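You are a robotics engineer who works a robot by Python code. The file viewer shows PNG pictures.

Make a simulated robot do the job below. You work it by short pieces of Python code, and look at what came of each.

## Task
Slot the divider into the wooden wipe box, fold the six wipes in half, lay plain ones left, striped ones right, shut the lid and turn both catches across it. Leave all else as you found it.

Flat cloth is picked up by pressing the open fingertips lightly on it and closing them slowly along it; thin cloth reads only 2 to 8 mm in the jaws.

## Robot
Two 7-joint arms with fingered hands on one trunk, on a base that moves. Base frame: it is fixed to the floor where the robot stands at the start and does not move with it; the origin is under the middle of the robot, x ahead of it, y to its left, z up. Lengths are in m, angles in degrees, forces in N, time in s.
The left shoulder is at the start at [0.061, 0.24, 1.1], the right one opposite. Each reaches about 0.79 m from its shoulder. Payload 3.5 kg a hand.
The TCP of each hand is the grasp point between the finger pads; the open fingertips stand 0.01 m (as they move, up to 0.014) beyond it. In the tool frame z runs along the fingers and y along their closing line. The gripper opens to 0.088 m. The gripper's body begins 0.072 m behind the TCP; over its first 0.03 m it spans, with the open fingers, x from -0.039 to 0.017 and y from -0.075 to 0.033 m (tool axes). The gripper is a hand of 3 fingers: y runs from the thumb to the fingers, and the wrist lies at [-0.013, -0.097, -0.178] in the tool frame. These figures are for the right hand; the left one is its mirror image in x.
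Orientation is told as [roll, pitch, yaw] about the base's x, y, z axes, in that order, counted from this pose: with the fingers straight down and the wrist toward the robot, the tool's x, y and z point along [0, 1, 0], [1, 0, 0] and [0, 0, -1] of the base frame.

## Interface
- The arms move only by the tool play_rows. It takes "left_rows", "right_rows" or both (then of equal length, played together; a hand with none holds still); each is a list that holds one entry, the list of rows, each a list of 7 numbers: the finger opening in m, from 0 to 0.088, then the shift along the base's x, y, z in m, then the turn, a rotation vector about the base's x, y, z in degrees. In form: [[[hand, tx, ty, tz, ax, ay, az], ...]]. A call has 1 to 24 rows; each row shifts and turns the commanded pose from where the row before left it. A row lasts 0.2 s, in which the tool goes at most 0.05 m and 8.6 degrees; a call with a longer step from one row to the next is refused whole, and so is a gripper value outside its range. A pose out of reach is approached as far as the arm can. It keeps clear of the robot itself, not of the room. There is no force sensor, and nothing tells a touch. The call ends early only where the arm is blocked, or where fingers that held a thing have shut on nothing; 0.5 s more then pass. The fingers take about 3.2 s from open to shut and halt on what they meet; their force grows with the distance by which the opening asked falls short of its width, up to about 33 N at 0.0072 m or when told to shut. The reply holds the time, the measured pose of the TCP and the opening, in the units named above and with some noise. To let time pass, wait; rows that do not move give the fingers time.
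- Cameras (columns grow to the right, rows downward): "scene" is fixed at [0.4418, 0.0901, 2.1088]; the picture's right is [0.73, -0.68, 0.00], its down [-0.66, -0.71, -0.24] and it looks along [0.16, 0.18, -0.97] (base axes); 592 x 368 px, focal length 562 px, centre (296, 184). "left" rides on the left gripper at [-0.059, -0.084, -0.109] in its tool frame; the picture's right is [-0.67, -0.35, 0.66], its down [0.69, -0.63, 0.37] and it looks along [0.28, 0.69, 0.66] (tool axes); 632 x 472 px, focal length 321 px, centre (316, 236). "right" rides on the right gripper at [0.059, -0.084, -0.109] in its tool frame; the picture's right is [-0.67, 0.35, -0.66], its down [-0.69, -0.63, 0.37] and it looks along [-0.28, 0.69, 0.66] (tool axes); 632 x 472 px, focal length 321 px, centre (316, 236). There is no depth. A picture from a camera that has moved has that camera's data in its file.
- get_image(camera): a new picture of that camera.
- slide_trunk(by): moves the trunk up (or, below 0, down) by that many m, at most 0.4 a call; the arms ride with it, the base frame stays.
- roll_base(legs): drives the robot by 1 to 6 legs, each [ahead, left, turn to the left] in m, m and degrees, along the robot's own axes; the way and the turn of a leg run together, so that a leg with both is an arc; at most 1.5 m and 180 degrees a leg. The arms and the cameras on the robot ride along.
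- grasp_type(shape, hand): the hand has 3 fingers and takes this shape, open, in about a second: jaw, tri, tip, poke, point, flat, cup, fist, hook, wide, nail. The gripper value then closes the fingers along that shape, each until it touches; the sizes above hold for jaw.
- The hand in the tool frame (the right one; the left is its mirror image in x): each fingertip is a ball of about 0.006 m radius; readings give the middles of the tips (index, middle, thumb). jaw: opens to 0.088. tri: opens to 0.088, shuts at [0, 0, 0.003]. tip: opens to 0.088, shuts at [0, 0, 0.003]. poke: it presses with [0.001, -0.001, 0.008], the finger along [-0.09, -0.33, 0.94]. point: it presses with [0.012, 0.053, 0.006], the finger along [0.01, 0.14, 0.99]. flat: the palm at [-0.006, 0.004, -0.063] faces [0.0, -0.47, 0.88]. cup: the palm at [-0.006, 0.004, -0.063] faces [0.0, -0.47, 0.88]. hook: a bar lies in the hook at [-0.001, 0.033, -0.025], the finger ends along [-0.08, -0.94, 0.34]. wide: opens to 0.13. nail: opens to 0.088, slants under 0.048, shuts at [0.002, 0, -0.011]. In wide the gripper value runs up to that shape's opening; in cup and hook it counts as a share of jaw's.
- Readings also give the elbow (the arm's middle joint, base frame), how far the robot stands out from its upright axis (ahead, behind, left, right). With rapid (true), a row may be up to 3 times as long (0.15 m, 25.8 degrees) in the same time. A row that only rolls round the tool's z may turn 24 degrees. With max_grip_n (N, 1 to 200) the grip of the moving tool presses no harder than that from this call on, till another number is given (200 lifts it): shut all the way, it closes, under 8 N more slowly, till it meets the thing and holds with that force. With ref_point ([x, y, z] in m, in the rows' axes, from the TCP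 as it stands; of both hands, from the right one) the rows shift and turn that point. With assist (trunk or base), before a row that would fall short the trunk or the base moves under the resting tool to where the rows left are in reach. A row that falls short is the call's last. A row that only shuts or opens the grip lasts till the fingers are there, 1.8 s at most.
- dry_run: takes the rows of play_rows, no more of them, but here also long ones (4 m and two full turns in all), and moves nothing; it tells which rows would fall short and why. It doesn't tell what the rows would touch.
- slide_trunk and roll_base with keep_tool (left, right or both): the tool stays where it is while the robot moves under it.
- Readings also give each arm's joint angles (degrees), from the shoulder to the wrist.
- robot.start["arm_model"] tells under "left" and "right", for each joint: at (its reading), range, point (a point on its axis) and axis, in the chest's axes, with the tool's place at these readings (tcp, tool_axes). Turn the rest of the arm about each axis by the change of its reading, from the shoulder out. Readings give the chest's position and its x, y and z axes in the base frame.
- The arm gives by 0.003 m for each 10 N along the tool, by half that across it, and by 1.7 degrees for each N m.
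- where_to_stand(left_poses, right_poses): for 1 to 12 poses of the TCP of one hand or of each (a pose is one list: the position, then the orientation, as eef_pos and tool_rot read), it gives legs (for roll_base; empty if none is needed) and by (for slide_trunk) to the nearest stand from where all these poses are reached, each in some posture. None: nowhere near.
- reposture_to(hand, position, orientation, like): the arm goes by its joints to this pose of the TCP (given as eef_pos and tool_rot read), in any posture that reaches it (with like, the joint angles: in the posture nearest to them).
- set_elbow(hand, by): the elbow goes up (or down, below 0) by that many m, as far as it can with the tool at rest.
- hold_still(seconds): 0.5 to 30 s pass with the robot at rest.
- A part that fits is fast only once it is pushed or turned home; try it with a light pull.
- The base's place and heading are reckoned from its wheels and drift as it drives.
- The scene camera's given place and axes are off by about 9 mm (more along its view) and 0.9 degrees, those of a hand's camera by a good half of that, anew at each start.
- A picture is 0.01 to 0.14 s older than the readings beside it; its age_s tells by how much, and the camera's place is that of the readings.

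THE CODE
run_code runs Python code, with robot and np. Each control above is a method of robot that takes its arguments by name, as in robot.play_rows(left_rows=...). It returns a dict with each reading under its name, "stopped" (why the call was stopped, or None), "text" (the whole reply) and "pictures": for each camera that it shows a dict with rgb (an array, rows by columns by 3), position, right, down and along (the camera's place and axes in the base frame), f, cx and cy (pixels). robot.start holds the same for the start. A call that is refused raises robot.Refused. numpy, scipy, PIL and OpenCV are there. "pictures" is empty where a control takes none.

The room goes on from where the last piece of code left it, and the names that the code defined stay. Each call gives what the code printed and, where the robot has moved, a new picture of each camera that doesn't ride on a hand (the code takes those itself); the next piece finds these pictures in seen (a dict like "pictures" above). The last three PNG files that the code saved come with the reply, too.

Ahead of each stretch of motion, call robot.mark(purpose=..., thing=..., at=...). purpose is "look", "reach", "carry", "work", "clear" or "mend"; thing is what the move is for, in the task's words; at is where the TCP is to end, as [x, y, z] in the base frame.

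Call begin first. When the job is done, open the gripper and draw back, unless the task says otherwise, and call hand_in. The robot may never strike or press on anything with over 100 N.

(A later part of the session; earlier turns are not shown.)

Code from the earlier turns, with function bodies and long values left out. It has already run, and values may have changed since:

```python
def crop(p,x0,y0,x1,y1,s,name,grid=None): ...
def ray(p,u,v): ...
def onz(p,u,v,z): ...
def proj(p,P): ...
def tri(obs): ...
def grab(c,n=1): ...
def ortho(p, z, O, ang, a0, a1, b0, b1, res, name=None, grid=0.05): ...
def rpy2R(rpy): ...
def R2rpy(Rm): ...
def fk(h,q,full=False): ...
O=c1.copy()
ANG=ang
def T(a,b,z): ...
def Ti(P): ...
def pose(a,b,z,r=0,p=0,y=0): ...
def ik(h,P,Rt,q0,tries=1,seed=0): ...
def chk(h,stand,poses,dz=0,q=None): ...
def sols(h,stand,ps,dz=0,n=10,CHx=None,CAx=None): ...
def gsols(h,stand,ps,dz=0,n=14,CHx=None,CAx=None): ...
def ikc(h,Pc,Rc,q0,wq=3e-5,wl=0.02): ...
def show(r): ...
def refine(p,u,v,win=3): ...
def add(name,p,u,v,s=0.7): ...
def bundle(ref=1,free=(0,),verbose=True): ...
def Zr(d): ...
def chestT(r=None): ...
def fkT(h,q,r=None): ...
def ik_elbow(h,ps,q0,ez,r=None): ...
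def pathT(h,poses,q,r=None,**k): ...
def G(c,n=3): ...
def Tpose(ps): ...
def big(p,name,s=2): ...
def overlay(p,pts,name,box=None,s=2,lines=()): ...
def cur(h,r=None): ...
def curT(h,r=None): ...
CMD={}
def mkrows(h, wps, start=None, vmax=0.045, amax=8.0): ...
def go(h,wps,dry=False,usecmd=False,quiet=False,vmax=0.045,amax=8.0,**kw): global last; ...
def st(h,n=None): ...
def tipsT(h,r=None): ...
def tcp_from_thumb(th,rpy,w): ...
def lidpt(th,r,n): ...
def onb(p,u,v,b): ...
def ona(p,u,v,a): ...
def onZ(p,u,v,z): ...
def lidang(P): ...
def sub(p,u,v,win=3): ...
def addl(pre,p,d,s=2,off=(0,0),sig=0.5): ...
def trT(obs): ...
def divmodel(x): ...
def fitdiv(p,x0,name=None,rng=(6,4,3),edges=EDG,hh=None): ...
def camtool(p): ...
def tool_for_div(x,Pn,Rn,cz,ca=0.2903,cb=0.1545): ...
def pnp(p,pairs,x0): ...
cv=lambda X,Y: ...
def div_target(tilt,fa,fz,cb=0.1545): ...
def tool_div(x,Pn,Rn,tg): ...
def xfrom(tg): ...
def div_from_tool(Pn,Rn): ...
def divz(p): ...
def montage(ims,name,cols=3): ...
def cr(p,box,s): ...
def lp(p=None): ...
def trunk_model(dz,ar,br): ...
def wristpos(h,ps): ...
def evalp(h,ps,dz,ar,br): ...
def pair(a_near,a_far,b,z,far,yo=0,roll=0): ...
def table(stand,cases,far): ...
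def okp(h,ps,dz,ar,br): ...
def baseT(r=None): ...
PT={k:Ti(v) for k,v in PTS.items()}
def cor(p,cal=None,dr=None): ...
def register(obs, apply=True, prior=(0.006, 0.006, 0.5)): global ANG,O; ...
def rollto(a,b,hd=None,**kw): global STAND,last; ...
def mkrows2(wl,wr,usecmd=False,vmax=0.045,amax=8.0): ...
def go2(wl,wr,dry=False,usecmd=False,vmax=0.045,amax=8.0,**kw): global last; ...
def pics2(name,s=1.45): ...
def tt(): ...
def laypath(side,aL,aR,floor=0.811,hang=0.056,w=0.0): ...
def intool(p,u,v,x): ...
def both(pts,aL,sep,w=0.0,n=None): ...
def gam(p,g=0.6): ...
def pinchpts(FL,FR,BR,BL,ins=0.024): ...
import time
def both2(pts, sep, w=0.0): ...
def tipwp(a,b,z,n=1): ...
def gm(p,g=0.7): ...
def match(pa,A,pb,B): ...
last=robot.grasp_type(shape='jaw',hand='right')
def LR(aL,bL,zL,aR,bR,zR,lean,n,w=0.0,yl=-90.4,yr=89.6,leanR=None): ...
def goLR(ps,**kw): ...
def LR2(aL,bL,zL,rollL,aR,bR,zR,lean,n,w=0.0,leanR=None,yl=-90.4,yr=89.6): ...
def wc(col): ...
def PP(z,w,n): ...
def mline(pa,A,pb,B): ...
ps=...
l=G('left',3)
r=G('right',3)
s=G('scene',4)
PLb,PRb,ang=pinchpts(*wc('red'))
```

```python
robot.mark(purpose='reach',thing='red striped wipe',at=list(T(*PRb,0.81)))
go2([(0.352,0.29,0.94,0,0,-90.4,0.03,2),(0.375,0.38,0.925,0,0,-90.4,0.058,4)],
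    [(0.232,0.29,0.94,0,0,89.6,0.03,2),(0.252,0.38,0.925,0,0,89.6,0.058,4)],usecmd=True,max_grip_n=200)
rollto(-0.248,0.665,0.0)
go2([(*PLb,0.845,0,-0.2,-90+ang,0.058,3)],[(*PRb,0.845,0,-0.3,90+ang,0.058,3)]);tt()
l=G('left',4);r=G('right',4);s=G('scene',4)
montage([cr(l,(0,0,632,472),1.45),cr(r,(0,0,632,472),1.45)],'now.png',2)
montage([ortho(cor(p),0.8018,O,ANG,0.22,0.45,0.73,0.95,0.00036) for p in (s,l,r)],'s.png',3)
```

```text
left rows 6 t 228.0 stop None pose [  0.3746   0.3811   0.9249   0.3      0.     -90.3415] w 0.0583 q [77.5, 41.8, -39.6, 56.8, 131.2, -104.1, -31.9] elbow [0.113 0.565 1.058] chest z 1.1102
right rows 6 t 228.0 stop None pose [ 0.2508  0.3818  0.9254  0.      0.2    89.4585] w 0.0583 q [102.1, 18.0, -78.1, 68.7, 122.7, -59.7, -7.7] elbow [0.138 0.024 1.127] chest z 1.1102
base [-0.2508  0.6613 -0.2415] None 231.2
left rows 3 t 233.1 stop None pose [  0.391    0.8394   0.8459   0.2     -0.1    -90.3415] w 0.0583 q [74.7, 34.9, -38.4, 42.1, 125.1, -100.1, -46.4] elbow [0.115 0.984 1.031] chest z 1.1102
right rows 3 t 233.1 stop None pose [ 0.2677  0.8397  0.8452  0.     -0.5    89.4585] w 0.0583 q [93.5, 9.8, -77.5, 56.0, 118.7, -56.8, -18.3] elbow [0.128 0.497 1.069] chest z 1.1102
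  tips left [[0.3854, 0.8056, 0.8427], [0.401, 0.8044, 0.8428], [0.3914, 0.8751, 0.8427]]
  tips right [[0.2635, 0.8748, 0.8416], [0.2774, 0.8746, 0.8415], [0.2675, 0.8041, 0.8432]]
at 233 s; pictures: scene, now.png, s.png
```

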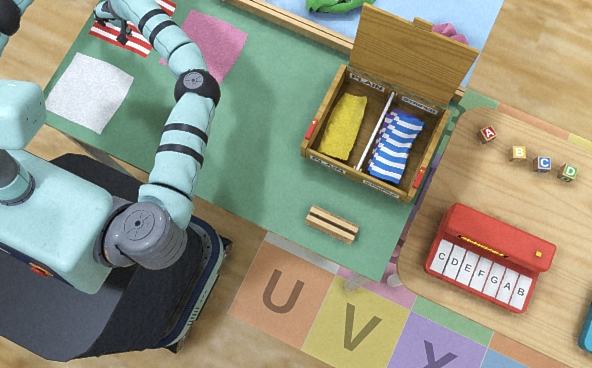

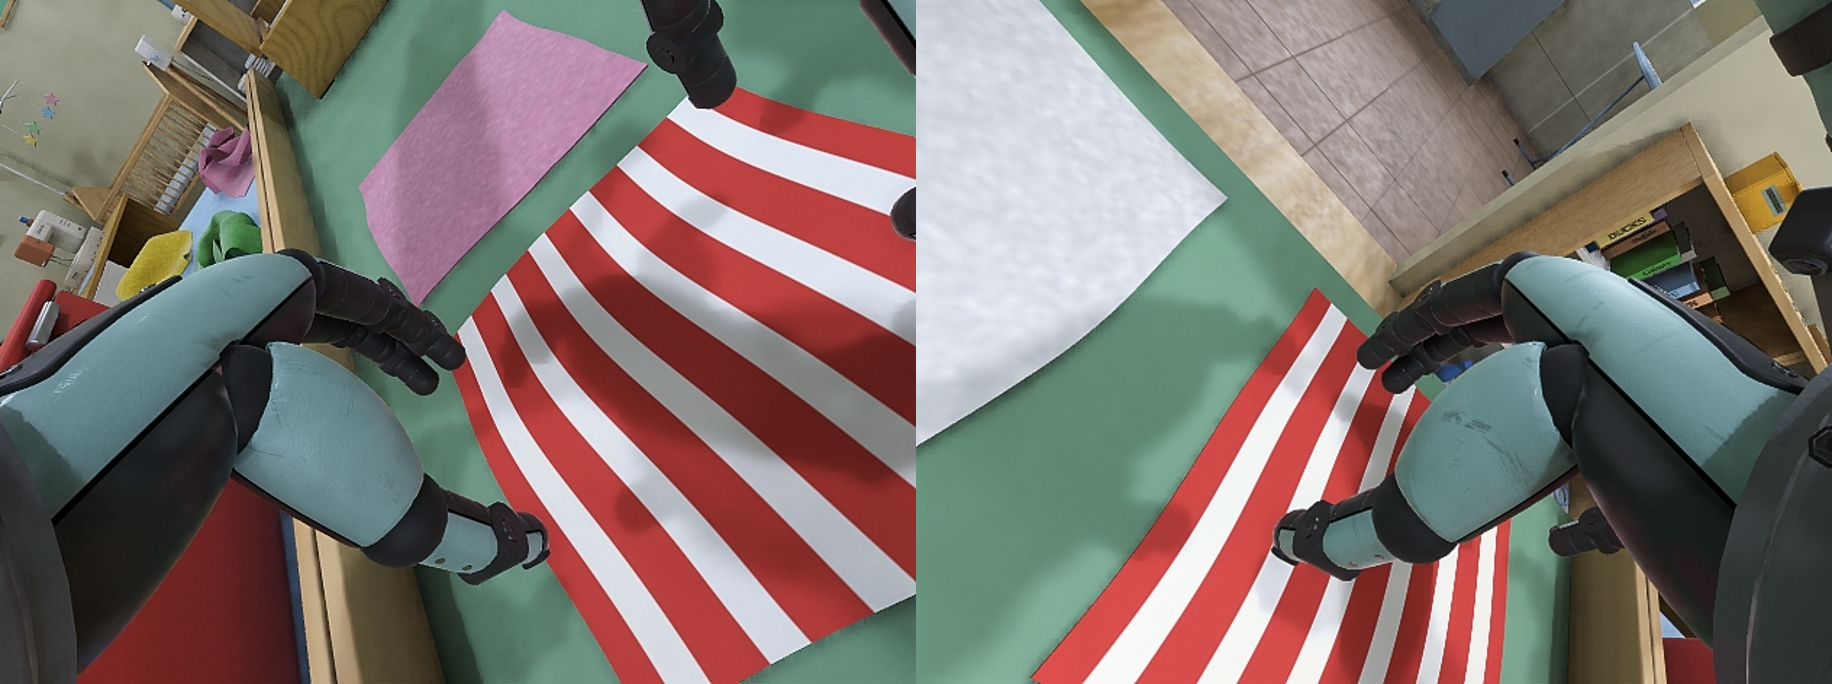

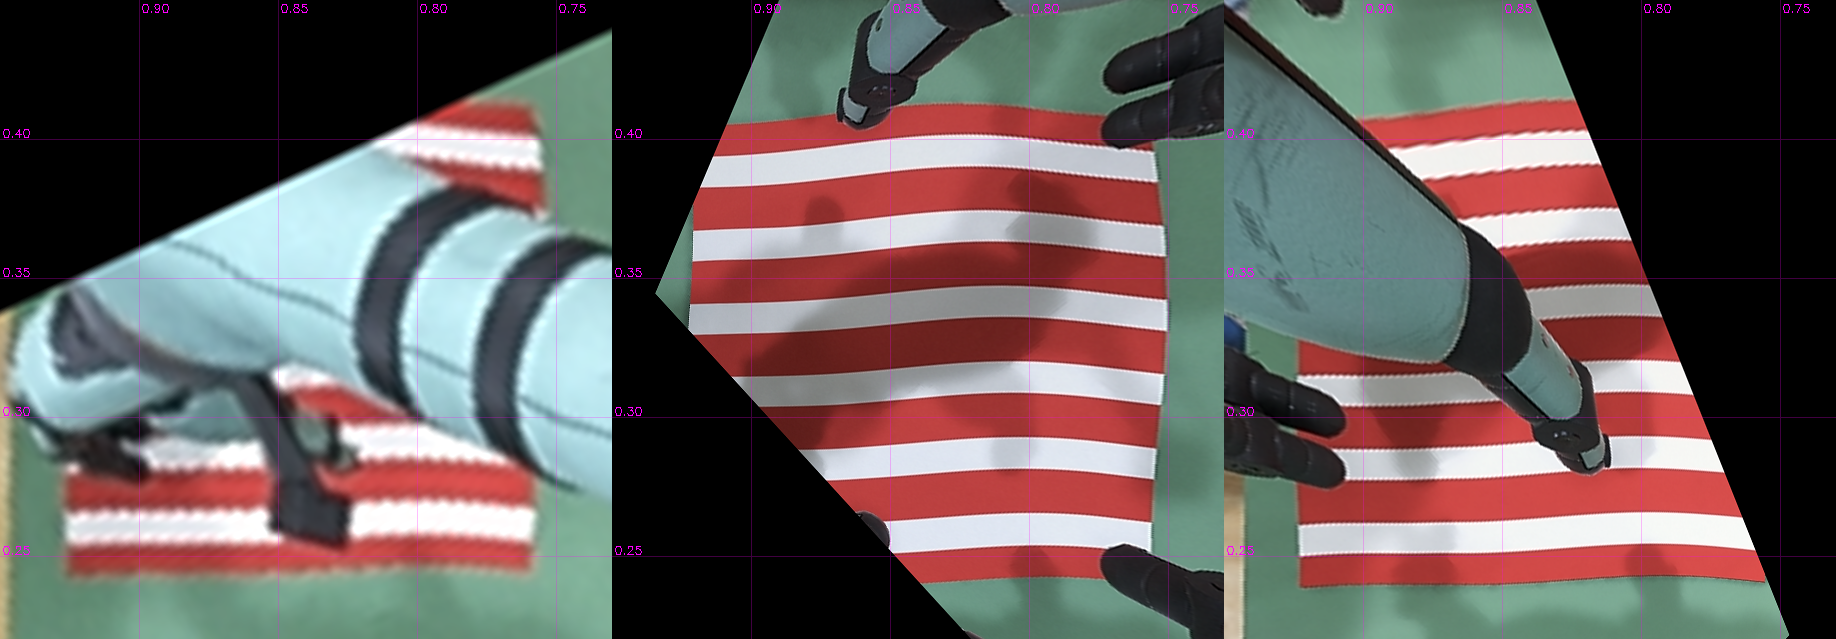

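```python
PLb=np.array([0.387,0.840]);PRb=np.array([0.264,0.8415]);yl=-90.3;yr=89.7;pl=-0.2;pr=-0.3
goLR([PP(0.816,0.058,2),PP(0.8085,0.058,2)]+[PP(0.8085,w,1) for w in (0.053,0.048,0.043,0.038)]);tt()
l=G('left',3);r=G('right',3)
montage([ortho(cor(p),0.8018,O,ANG,0.22,0.45,0.73,0.95,0.00036) for p in (l,r)],'s.png',2)
montage([cr(l,(200,0,632,472),1.8),cr(r,(100,0,532,472),1.8)],'now.png',2)
```

```text
left rows 8 t 237.2 stop None pose [  0.3867   0.8396   0.809   -0.3     -0.3    -90.3415] w 0.0184 q [72.5, 32.4, -38.0, 38.3, 122.8, -97.4, -51.5] elbow [0.113 0.976 1.015] chest z 1.1102
right rows 8 t 237.2 stop None pose [ 0.2643  0.8415  0.8091 -0.     -0.4    89.9585] w 0.0181 q [89.7, 6.9, -77.5, 52.2, 116.8, -55.2, -22.4] elbow [0.121 0.505 1.046] chest z 1.1102
  tips left [[0.3813, 0.8301, 0.8084], [0.3953, 0.8274, 0.8079], [0.3852, 0.8446, 0.8102]]
  tips right [[0.2598, 0.8527, 0.8073], [0.274, 0.854, 0.8074], [0.2635, 0.8375, 0.8103]]
at 238 s; pictures: scene, s.png, now.png
```

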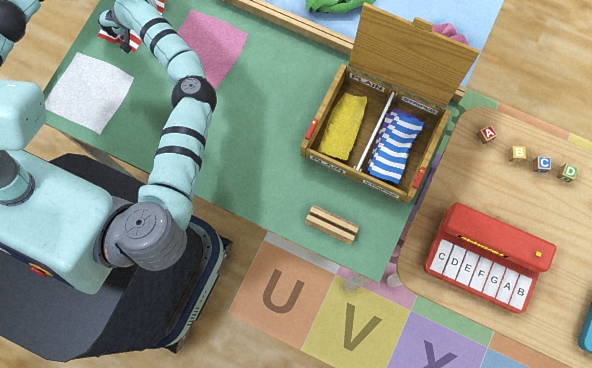

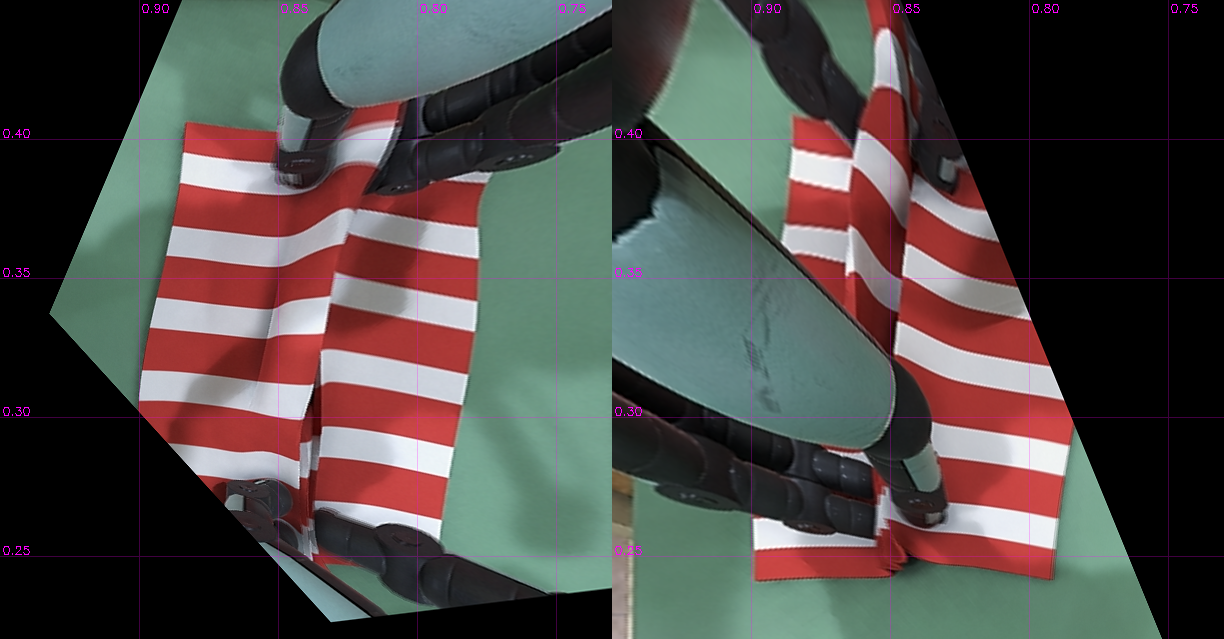

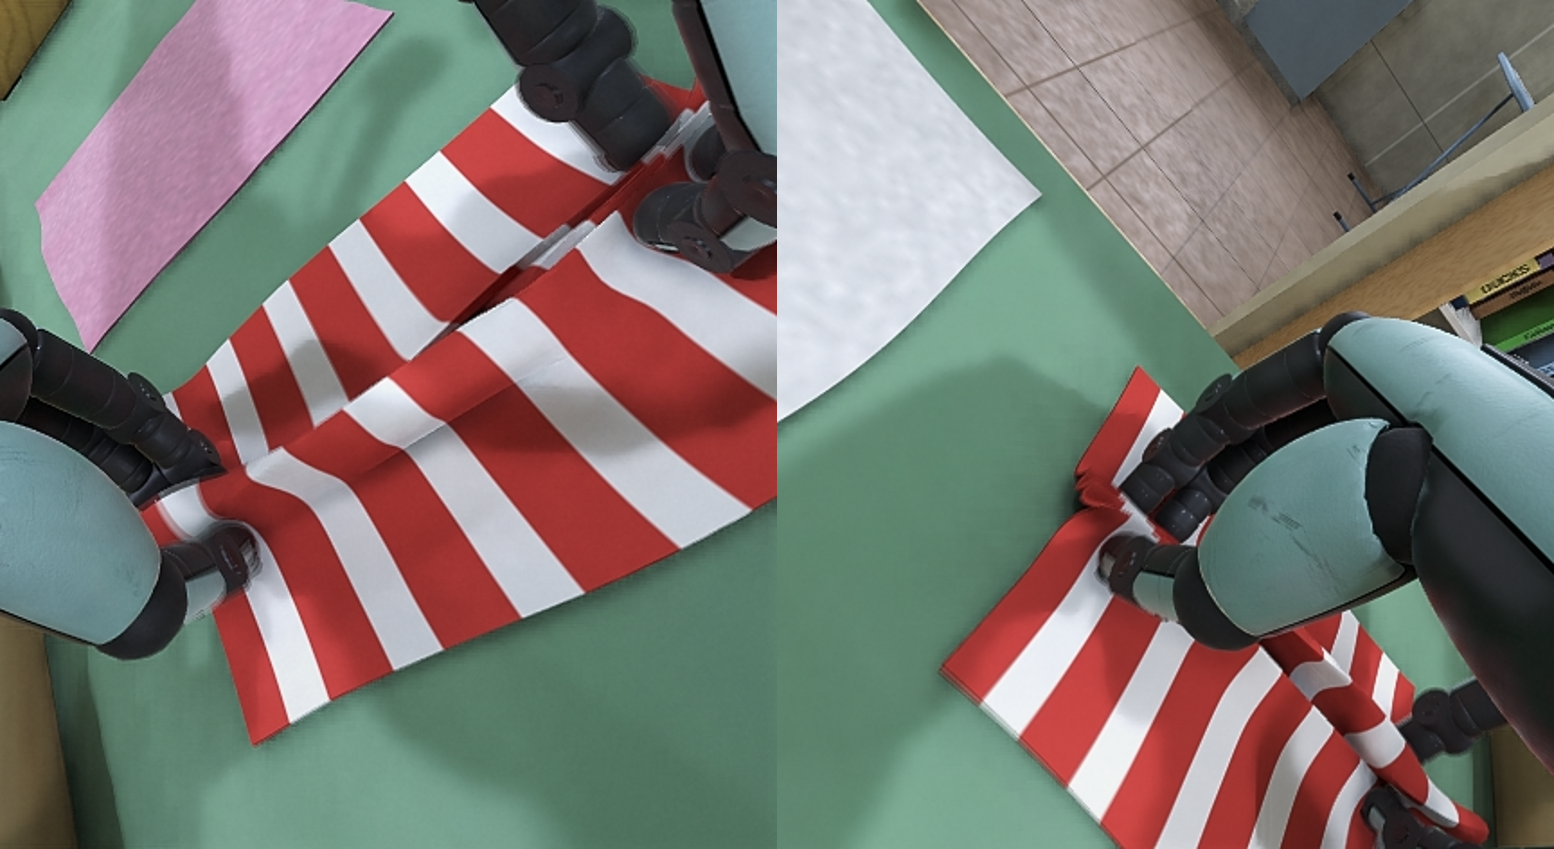

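```python
goLR([PP(0.8098,0.0,4)],usecmd=True,max_grip_n=10);tt()
robot.mark(purpose='carry',thing='red striped wipe',at=list(T(0.38,0.83,0.915)))
go2([(0.387,0.840,0.825,0,0,-90.4,0,1),(0.386,0.838,0.86,0,0,-90.4,0,2),(0.378,0.825,0.915,0,0,-90.4,0,2)],
    [(0.264,0.841,0.825,0,0,89.6,0,1),(0.262,0.838,0.86,0,0,89.6,0,2),(0.254,0.825,0.915,0,0,89.6,0,2)],usecmd=not last['stopped']);tt()
time.sleep(1.5)
l=G('left',2);r=G('right',2)
crop(r,170,250,490,472,5,'r.png',20)
crop(l,280,60,632,420,3.2,'l.png',20)
```

```text
left rows 4 t 239.3 stop None pose [  0.3867   0.8395   0.8097  -0.3     -0.3    -90.3415] w 0.0089 q [72.6, 32.4, -38.0, 38.1, 122.9, -97.5, -51.5] elbow [0.113 0.975 1.016] chest z 1.1102
right rows 4 t 239.3 stop None pose [ 0.264   0.8417  0.8101 -0.     -0.4    89.9585] w 0.0089 q [89.8, 7.0, -77.5, 52.4, 116.8, -55.2, -22.2] elbow [0.121 0.505 1.046] chest z 1.1102
  tips left [[0.3825, 0.8313, 0.8083], [0.3962, 0.8323, 0.8076], [0.3859, 0.8447, 0.8095]]
  tips right [[0.2596, 0.851, 0.8064], [0.2729, 0.8504, 0.8078], [0.2629, 0.8358, 0.8095]]
left rows 5 t 240.9 stop None pose [  0.3783   0.8248   0.9147  -0.3     -0.3    -90.3415] w 0.0057 q [77.0, 39.4, -37.5, 53.9, 129.4, -105.3, -32.7] elbow [0.115 1.002 1.051] chest z 1.1102
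right rows 5 t 240.9 stop None pose [ 0.2548  0.8252  0.9152 -0.1     0.1    89.9585] w 0.0062 q [100.8, 17.9, -78.1, 68.0, 122.4, -59.5, -9.7] elbow [0.138 0.469 1.12 ] chest z 1.1102
  tips left [[0.3723, 0.8178, 0.9116], [0.3875, 0.8186, 0.9125], [0.3774, 0.83, 0.9137]]
  tips right [[0.2504, 0.8344, 0.9114], [0.2632, 0.8334, 0.9124], [0.2537, 0.8193, 0.9146]]
at 242 s; pictures: scene, r.png, l.png
```

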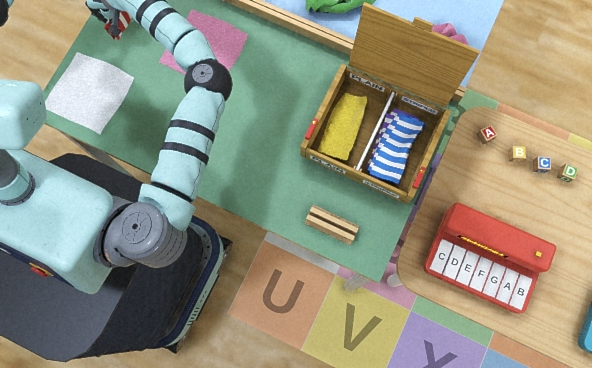

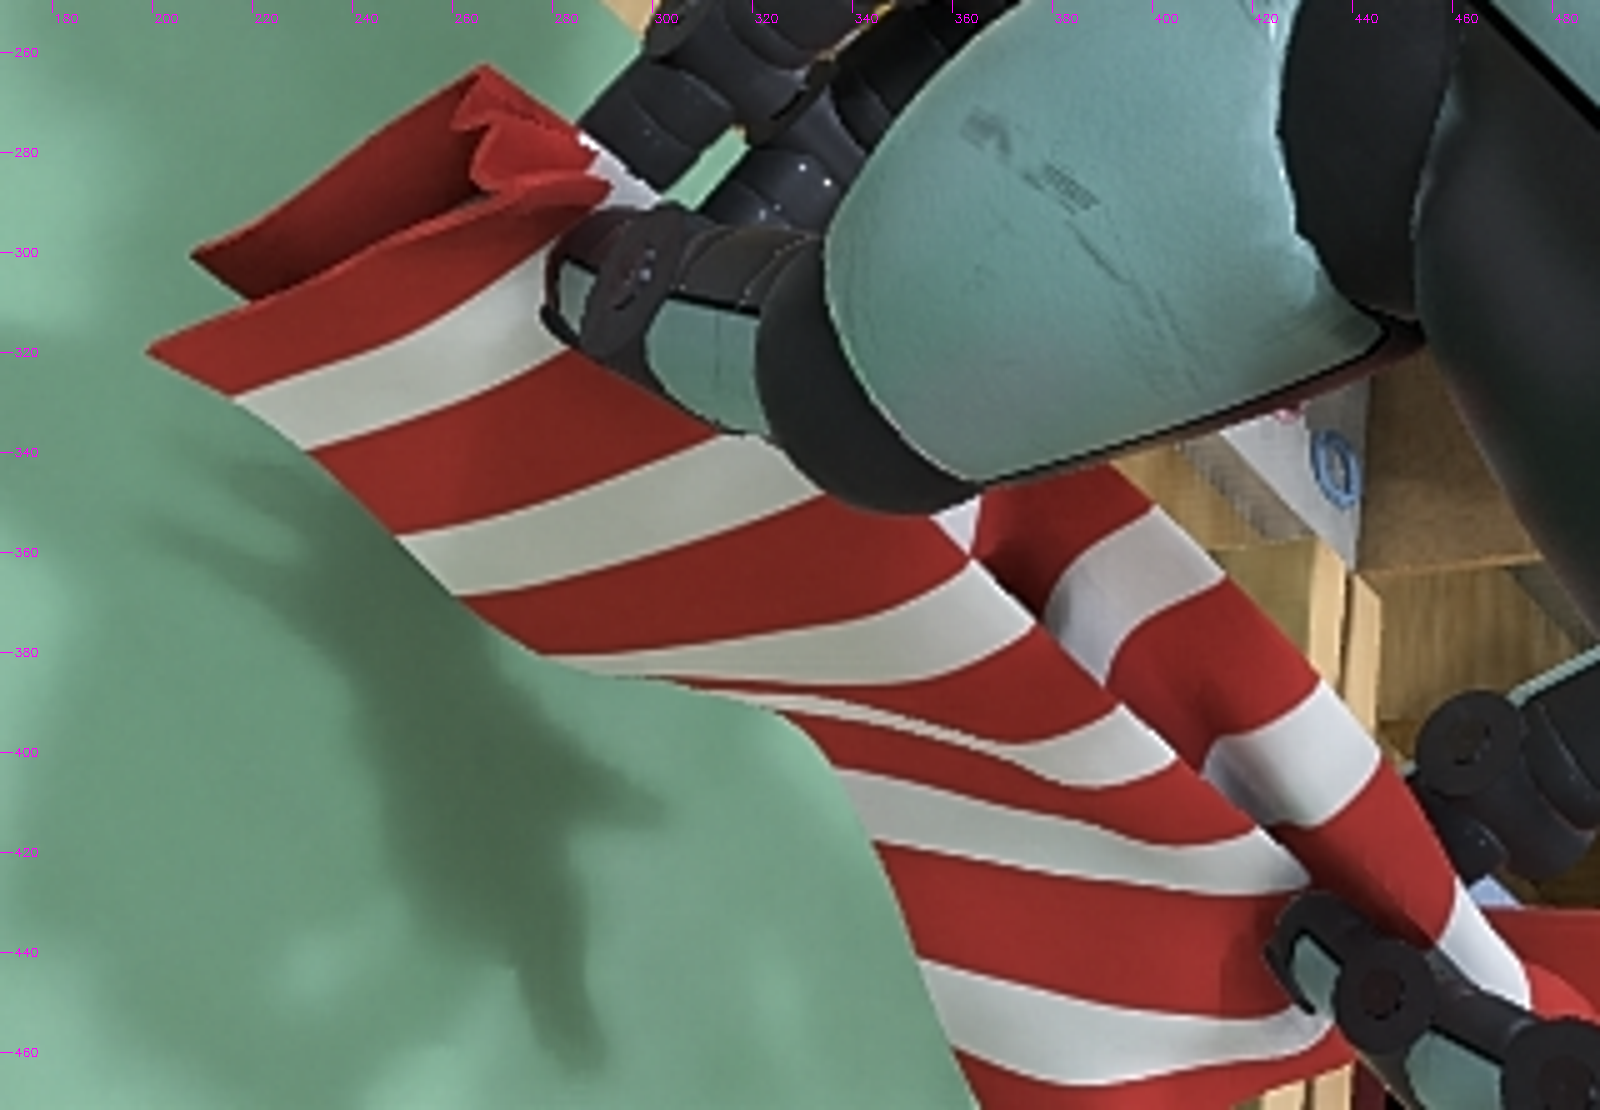

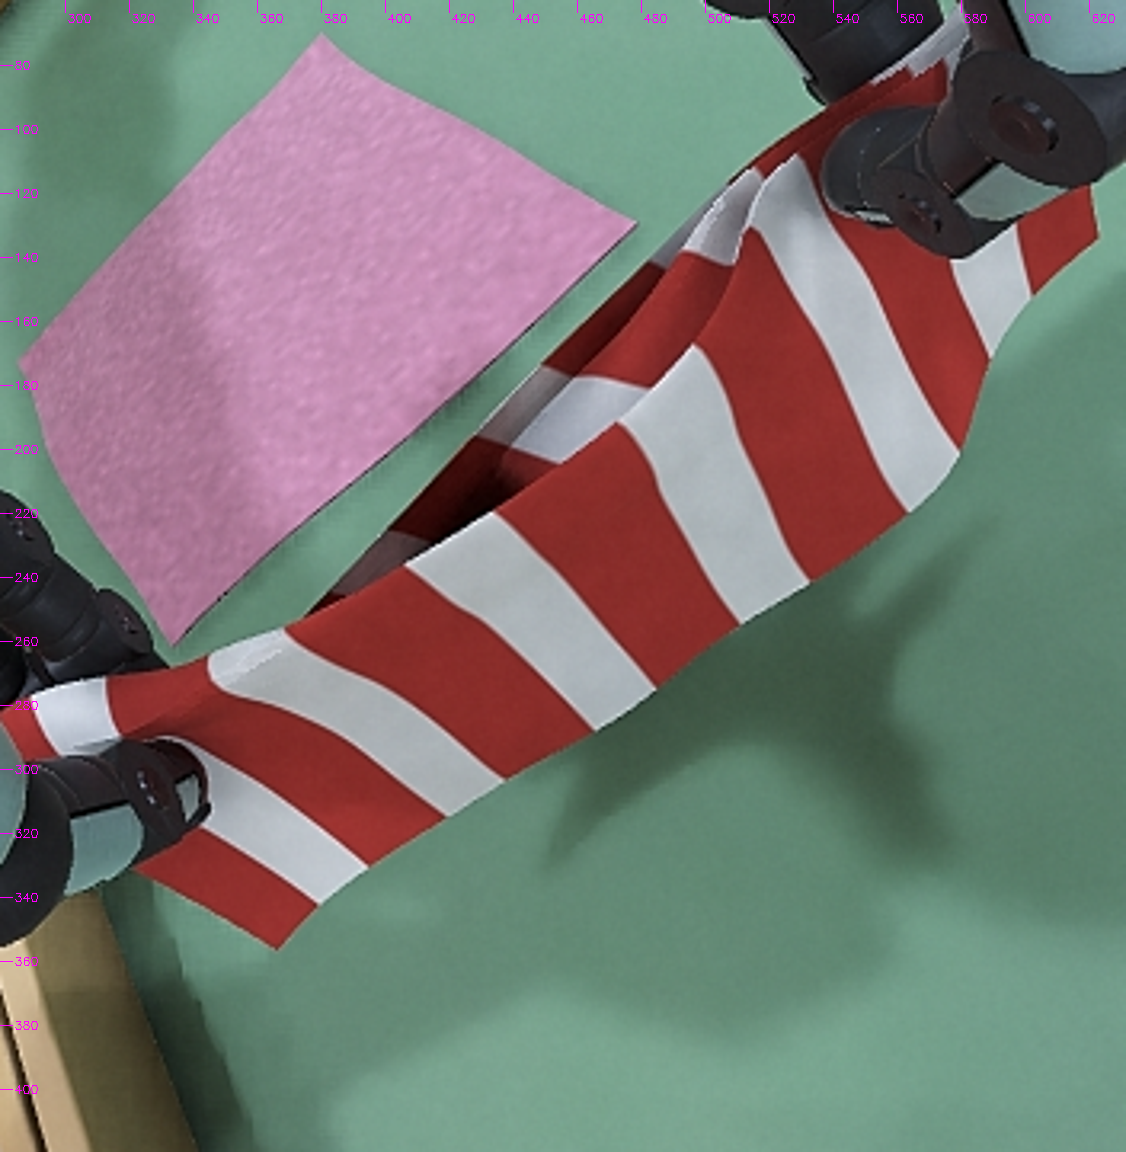

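```python
print('L corner',trT([(r,207.5,300.5),(l,622.5,134)]))
for nm,p,uv in [('nearR',r,(198.5,319.5)),('farL',l,(366,356.5)),('R w3n',r,(278,381)),('R w5n',r,(336,403)),('R w6f',r,(360,460)),('L w4n',l,(484,275))]:
    print(nm,[np.round(onZ(p,*uv,z),3).tolist() for z in (.84,.85,.86,.87)])
```

```text
L corner (array([0.2328, 0.8254, 0.8532]), array([0.4, 0.7]))
nearR [[0.238, 0.819, 0.84], [0.236, 0.815, 0.85], [0.234, 0.811, 0.86], [0.231, 0.807, 0.87]]
farL [[0.408, 0.825, 0.84], [0.403, 0.829, 0.85], [0.398, 0.834, 0.86], [0.393, 0.839, 0.87]]
R w3n [[0.305, 0.819, 0.84], [0.299, 0.815, 0.85], [0.294, 0.811, 0.86], [0.288, 0.807, 0.87]]
R w5n [[0.358, 0.833, 0.84], [0.349, 0.828, 0.85], [0.34, 0.823, 0.86], [0.332, 0.818, 0.87]]
R w6f [[0.394, 0.811, 0.84], [0.384, 0.807, 0.85], [0.373, 0.804, 0.86], [0.362, 0.8, 0.87]]
L w4n [[0.321, 0.831, 0.84], [0.321, 0.835, 0.85], [0.321, 0.84, 0.86], [0.32, 0.844, 0.87]]
at 242 s; pictures: none, as the robot has not moved
```

```python
robot.mark(purpose='carry',thing='red striped wipe',at=list(T(0.347,0.085,0.841)))
rollto(-0.249,0.214,0.0)
print(curT('left'),curT('right'))
psA=[LR2(0.368,0.355,0.962,1,0.244,0.355,0.966,0,2),LR2(0.352,0.30,0.975,3,0.228,0.30,0.978,0,2),LR2(0.347,0.24,0.962,5,0.223,0.24,0.965,0,2),LR2(0.347,0.21,0.93,6,0.223,0.21,0.933,0,2),LR2(0.347,0.195,0.902,7,0.223,0.195,0.905,0,2),
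     LR2(0.347,0.16,0.888,8,0.223,0.16,0.890,0,2),LR2(0.347,0.135,0.880,10,0.223,0.135,0.881,-3,2)]
psB=[LR2(0.347,0.119,0.862,11,0.223,0.120,0.863,-6,2),LR2(0.347,0.103,0.849,13,0.223,0.104,0.850,-10,2,leanR=-5),LR2(0.347,0.085,0.842,16,0.223,0.085,0.843,-14,2,leanR=-3)]
if goLR(psA+psB,dry=True):
    goLR(psA)
    l=G('left',2);r=G('right',2)
    pts=[PT[k] for k in PT if not k.startswith('w')]
    overlay(gm(l),pts,'l.png',(200,0,632,472),2);overlay(gm(r),pts,'r.png',(100,100,532,472),2.4)
```

```text
base [-0.2445  0.2168 -0.1415] None 244.5
[  0.3796   0.3809   0.9145  -0.1      0.     -90.3415] [ 0.2563  0.3811  0.9151 -0.1     0.2    89.9585]
20 ['every row is in reach']
left rows 14 t 248.5 stop None pose [  0.347    0.1323   0.8795  10.1      3.2    -90.3415] w 0.0057 q [81.5, 15.5, -47.8, 59.8, 98.0, -80.5, -20.6] elbow [0.13  0.428 1.029] chest z 1.1105
right rows 14 t 248.5 stop None pose [ 0.2225  0.1322  0.8814 -0.2    -3.1    89.4585] w 0.0062 q [80.9, 61.3, -73.3, 106.6, 122.9, -54.8, -23.1] elbow [ 0.074 -0.211  1.101] chest z 1.1105
at 249 s; pictures: scene, l.png, r.png
```

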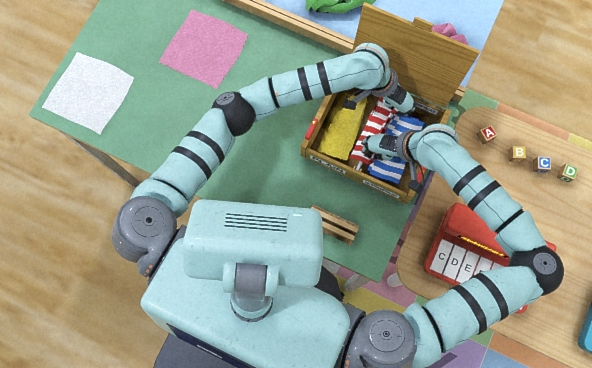

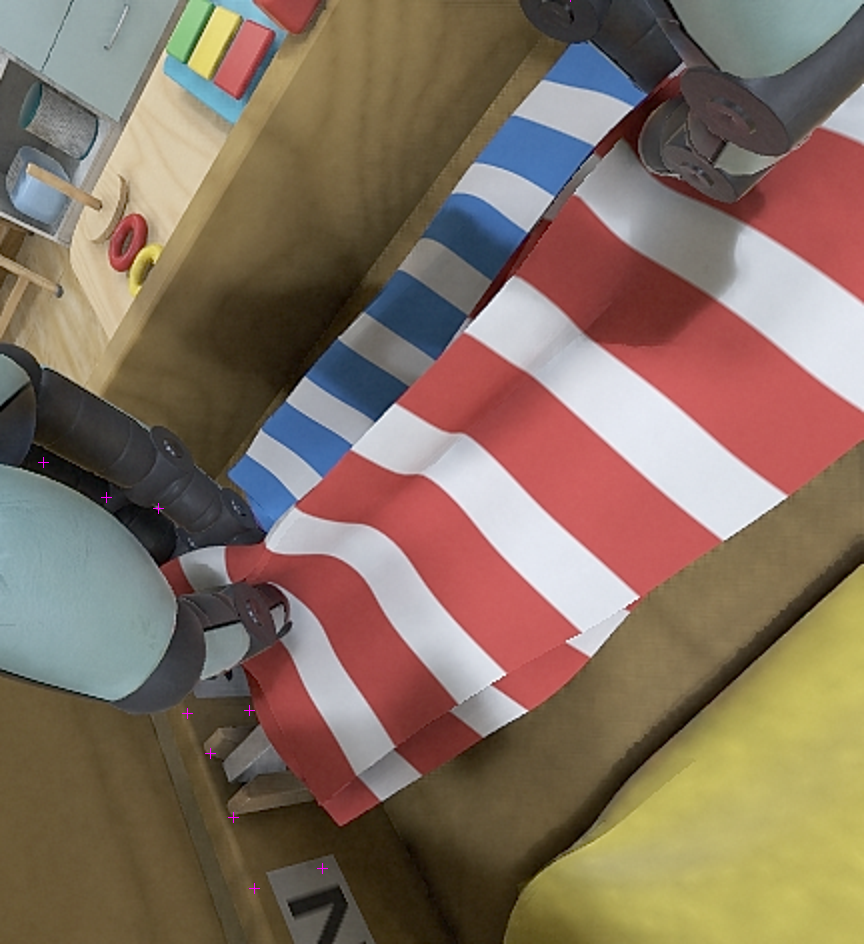

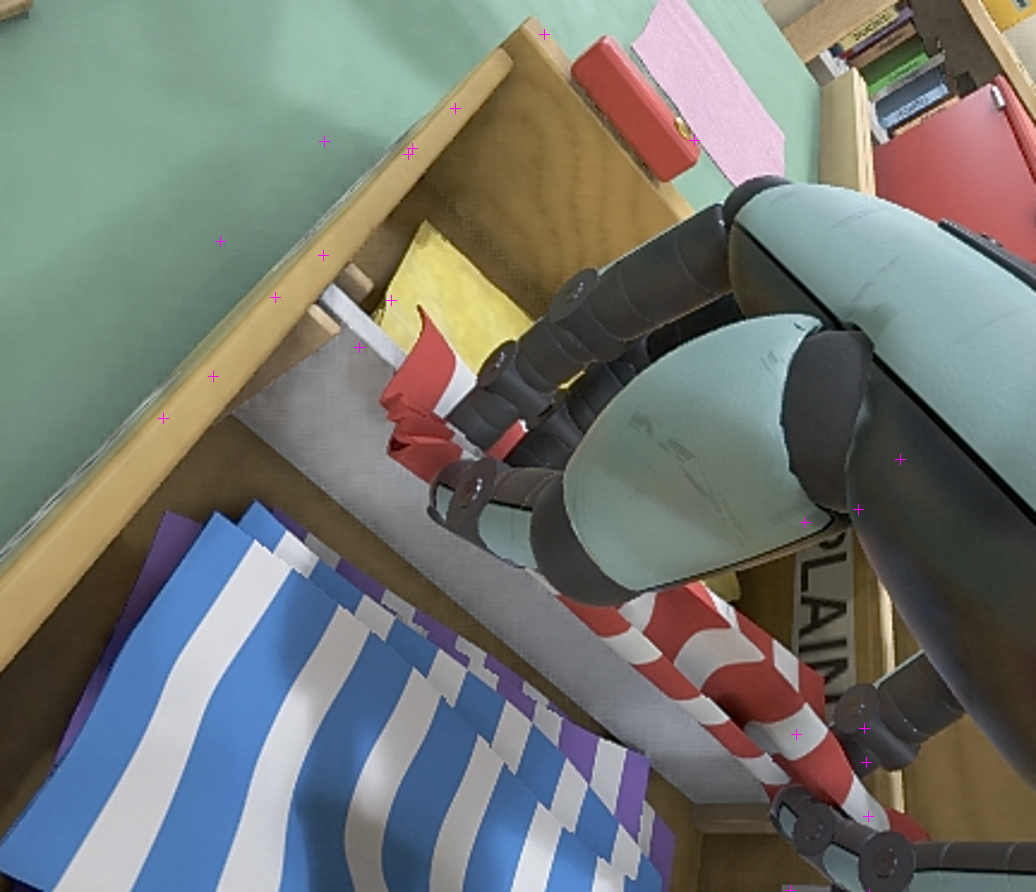

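```python
def near_name(p,u,v):
    q=cor(p);c=[(np.linalg.norm(proj(q,T(*PT[k]))-[u,v]),k) for k in PT if (T(*PT[k])-q['position'])@q['along']>0.02];return min(c)[1]
def reg(items,**kw):
    obs=[]
    for p,org,s_,prs in items:
        for pr_,ac in prs:
            n=near_name(p,pr_[0]/s_+org[0],pr_[1]/s_+org[1]);print(n,np.round(PT[n],4),end='; ')
            obs.append((p,n,ac[0]/s_+org[0],ac[1]/s_+org[1]))
    print();register(obs,**kw)
reg([(l,(200,0),2,[((322,869),(331,856)),((254,888),(268,872)),((188,713),(195,698))]),(r,(100,100),2.4,[((694,140),(682,128)),((544,34),(529,19)),((806,523),(799,523))][:2])])
overlay(gm(l),pts,'l.png',(200,0,632,472),2);overlay(gm(r),pts,'r.png',(100,100,532,472),2.4)
print(curT('left'),curT('right'),baseT())
```

```text
bPBR [0.3971 0.176  0.8391]; bPTR [0.3972 0.1759 0.8632]; bSTL [0.3974 0.1299 0.8628]; pinL [0.2373 0.288  0.8968]; boxFLt [0.1791 0.2941 0.8771]; 
reg da,db (mm), deg [-5.95 -1.84  0.34] res [1.7 0.8 0.7 0.1 0.8]
[  0.3525   0.1333   0.8795  10.1      3.2    -90.6857] [ 0.228   0.1339  0.8814 -0.2    -3.1    89.1143] [-0.2385  0.2213 -0.4857]
at 249 s; pictures: l.png, r.png
```

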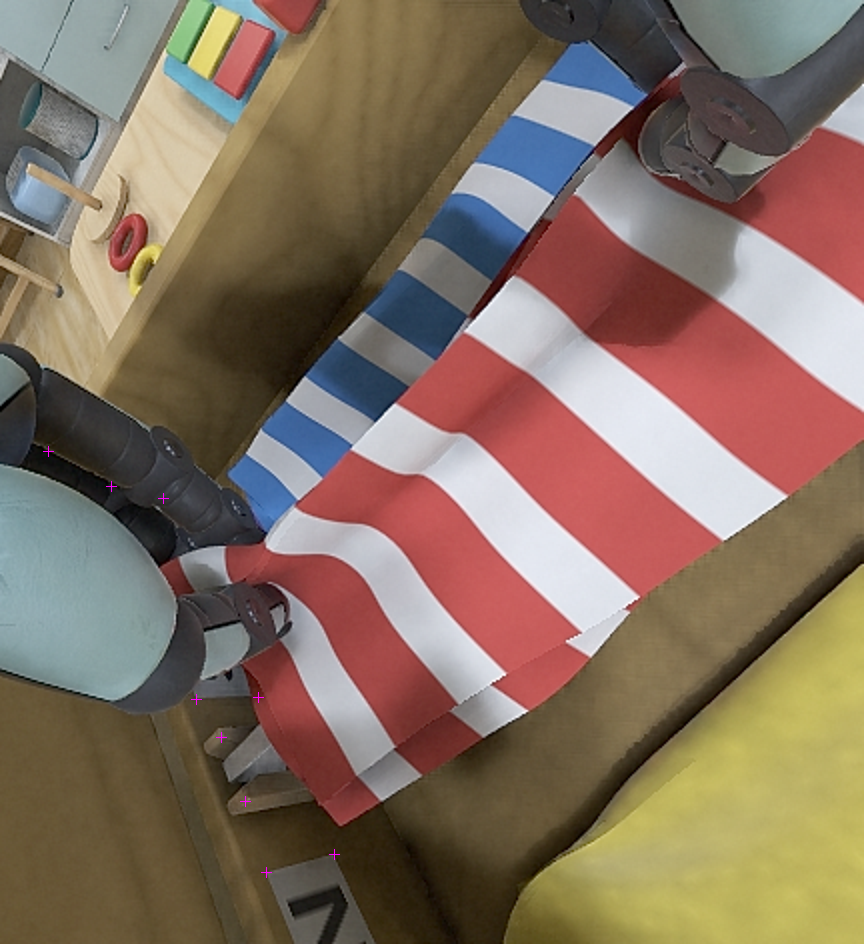

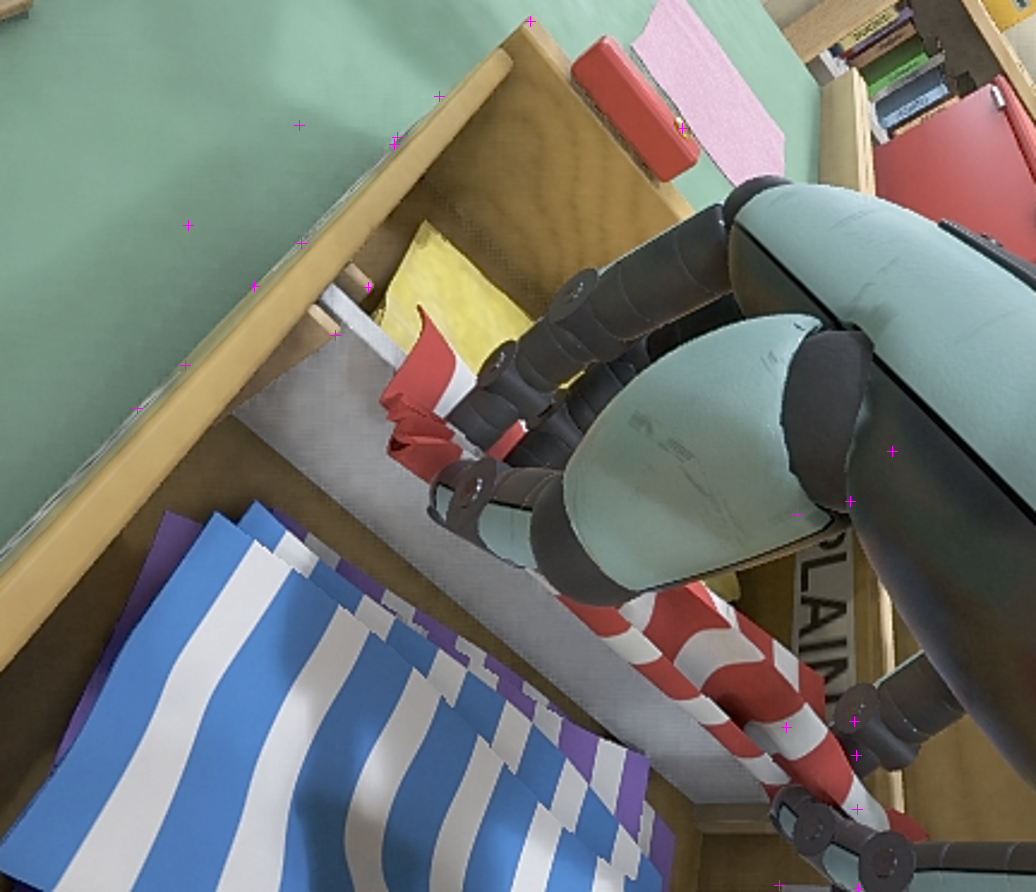

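```python
CMD.clear()
psB=[LR2(0.352,0.119,0.862,11,0.228,0.120,0.863,-6,2),LR2(0.351,0.103,0.849,13,0.227,0.104,0.850,-10,2,leanR=-5),LR2(0.351,0.085,0.842,16,0.227,0.085,0.843,-14,2,leanR=-3)]
if goLR(psB,dry=True):
    goLR(psB)
    l=G('left',3);r=G('right',3);s=G('scene',4)
    montage([cr(gm(l,0.7),(200,0,632,472),1.8),cr(gm(r,0.6),(100,0,532,472),1.8)],'now.png',2)
    ortho(cor(gm(s)),0.825,O,ANG,0.17,0.42,0.01,0.17,0.0003,'s.png')
```

```text
6 ['every row is in reach']
left rows 6 t 250.8 stop None pose [  0.3509   0.0862   0.8425  16.      13.8    -90.5857] w 0.0057 q [86.9, 3.4, -54.6, 45.7, 87.5, -77.1, -21.4] elbow [0.126 0.361 1.039] chest z 1.1105
right rows 6 t 250.8 stop None pose [ 0.2272  0.0855  0.8427  0.     -3.     89.6143] w 0.0062 q [72.7, 65.3, -71.1, 104.9, 125.4, -55.4, -33.7] elbow [ 0.053 -0.232  1.081] chest z 1.1105
at 251 s; pictures: scene, now.png, s.png
```

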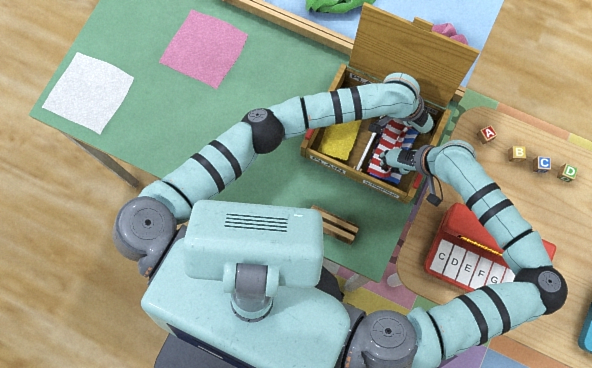

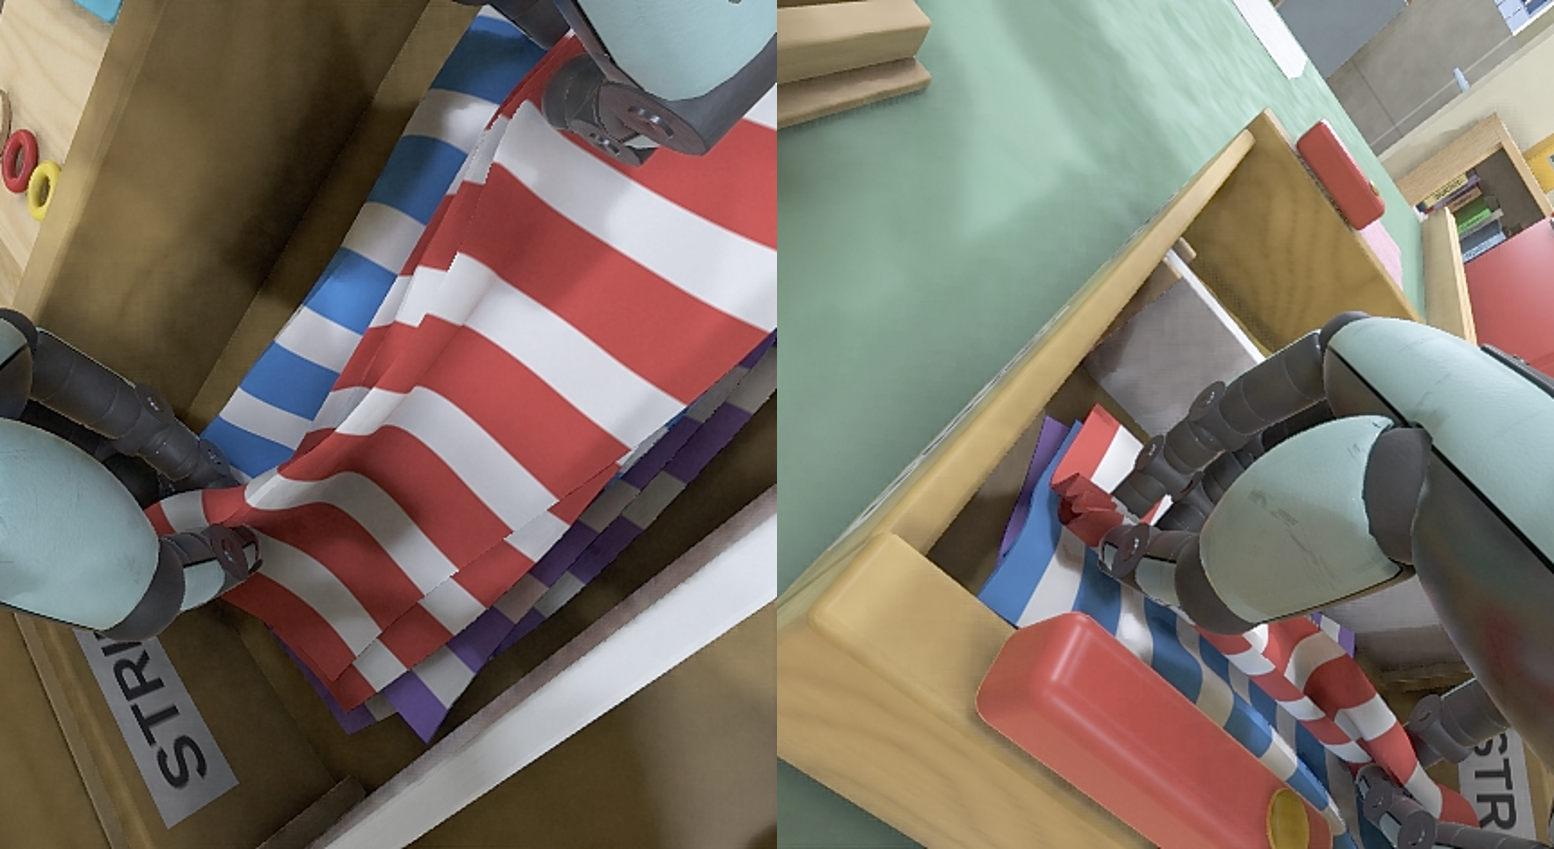

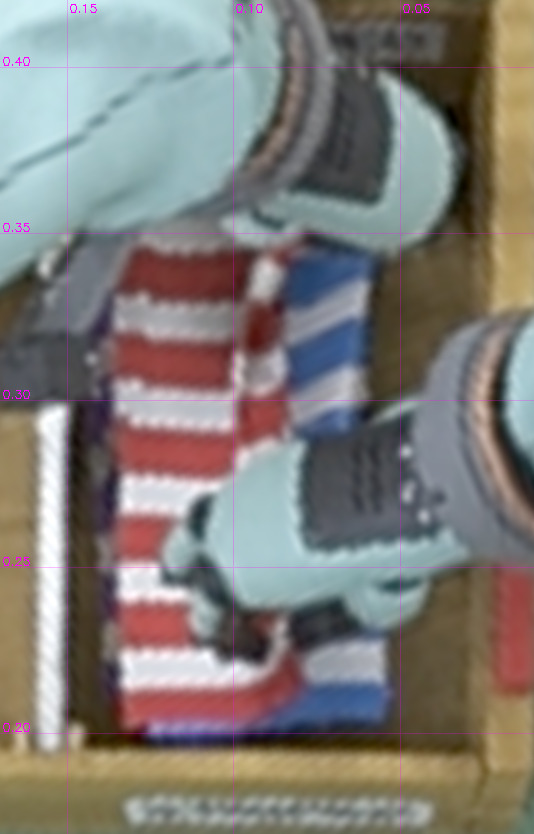

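```python
robot.mark(purpose='clear',thing='red striped wipe',at=list(T(0.345,0.10,0.89)))
goLR([LR2(0.351,0.085,0.842,16,0.227,0.085,0.843,-14,3,0.02,leanR=-2),LR2(0.350,0.086,0.874,14,0.227,0.086,0.87,-10,2,0.02,leanR=0),LR2(0.343,0.108,0.895,10,0.228,0.105,0.892,0,2,0.02,leanR=2)],usecmd=True)
l=G('left',3);r=G('right',3);s=G('scene',4)
crop(gm(r,0.6),130,230,430,472,5,'r.png',20)
crop(gm(l,0.7),300,40,632,420,3,'l.png',20)
montage([ortho(cor(gm(p)),0.825,O,ANG,0.17,0.42,0.01,0.17,0.0003) for p in (s,l,r)],'s.png',3)
```

```text
left rows 7 t 253.3 stop None pose [  0.3437   0.1095   0.8954   9.7      0.2    -90.3857] w 0.0194 q [82.2, 13.8, -46.1, 60.8, 97.3, -79.9, -18.2] elbow [0.137 0.422 1.029] chest z 1.1094
right rows 7 t 253.3 stop None pose [ 0.2284  0.107   0.8913  0.2     1.7    89.6143] w 0.0211 q [84.0, 64.3, -74.6, 107.1, 125.8, -60.6, -21.6] elbow [ 0.072 -0.215  1.118] chest z 1.1094
at 253 s; pictures: scene, r.png, l.png, s.png
```

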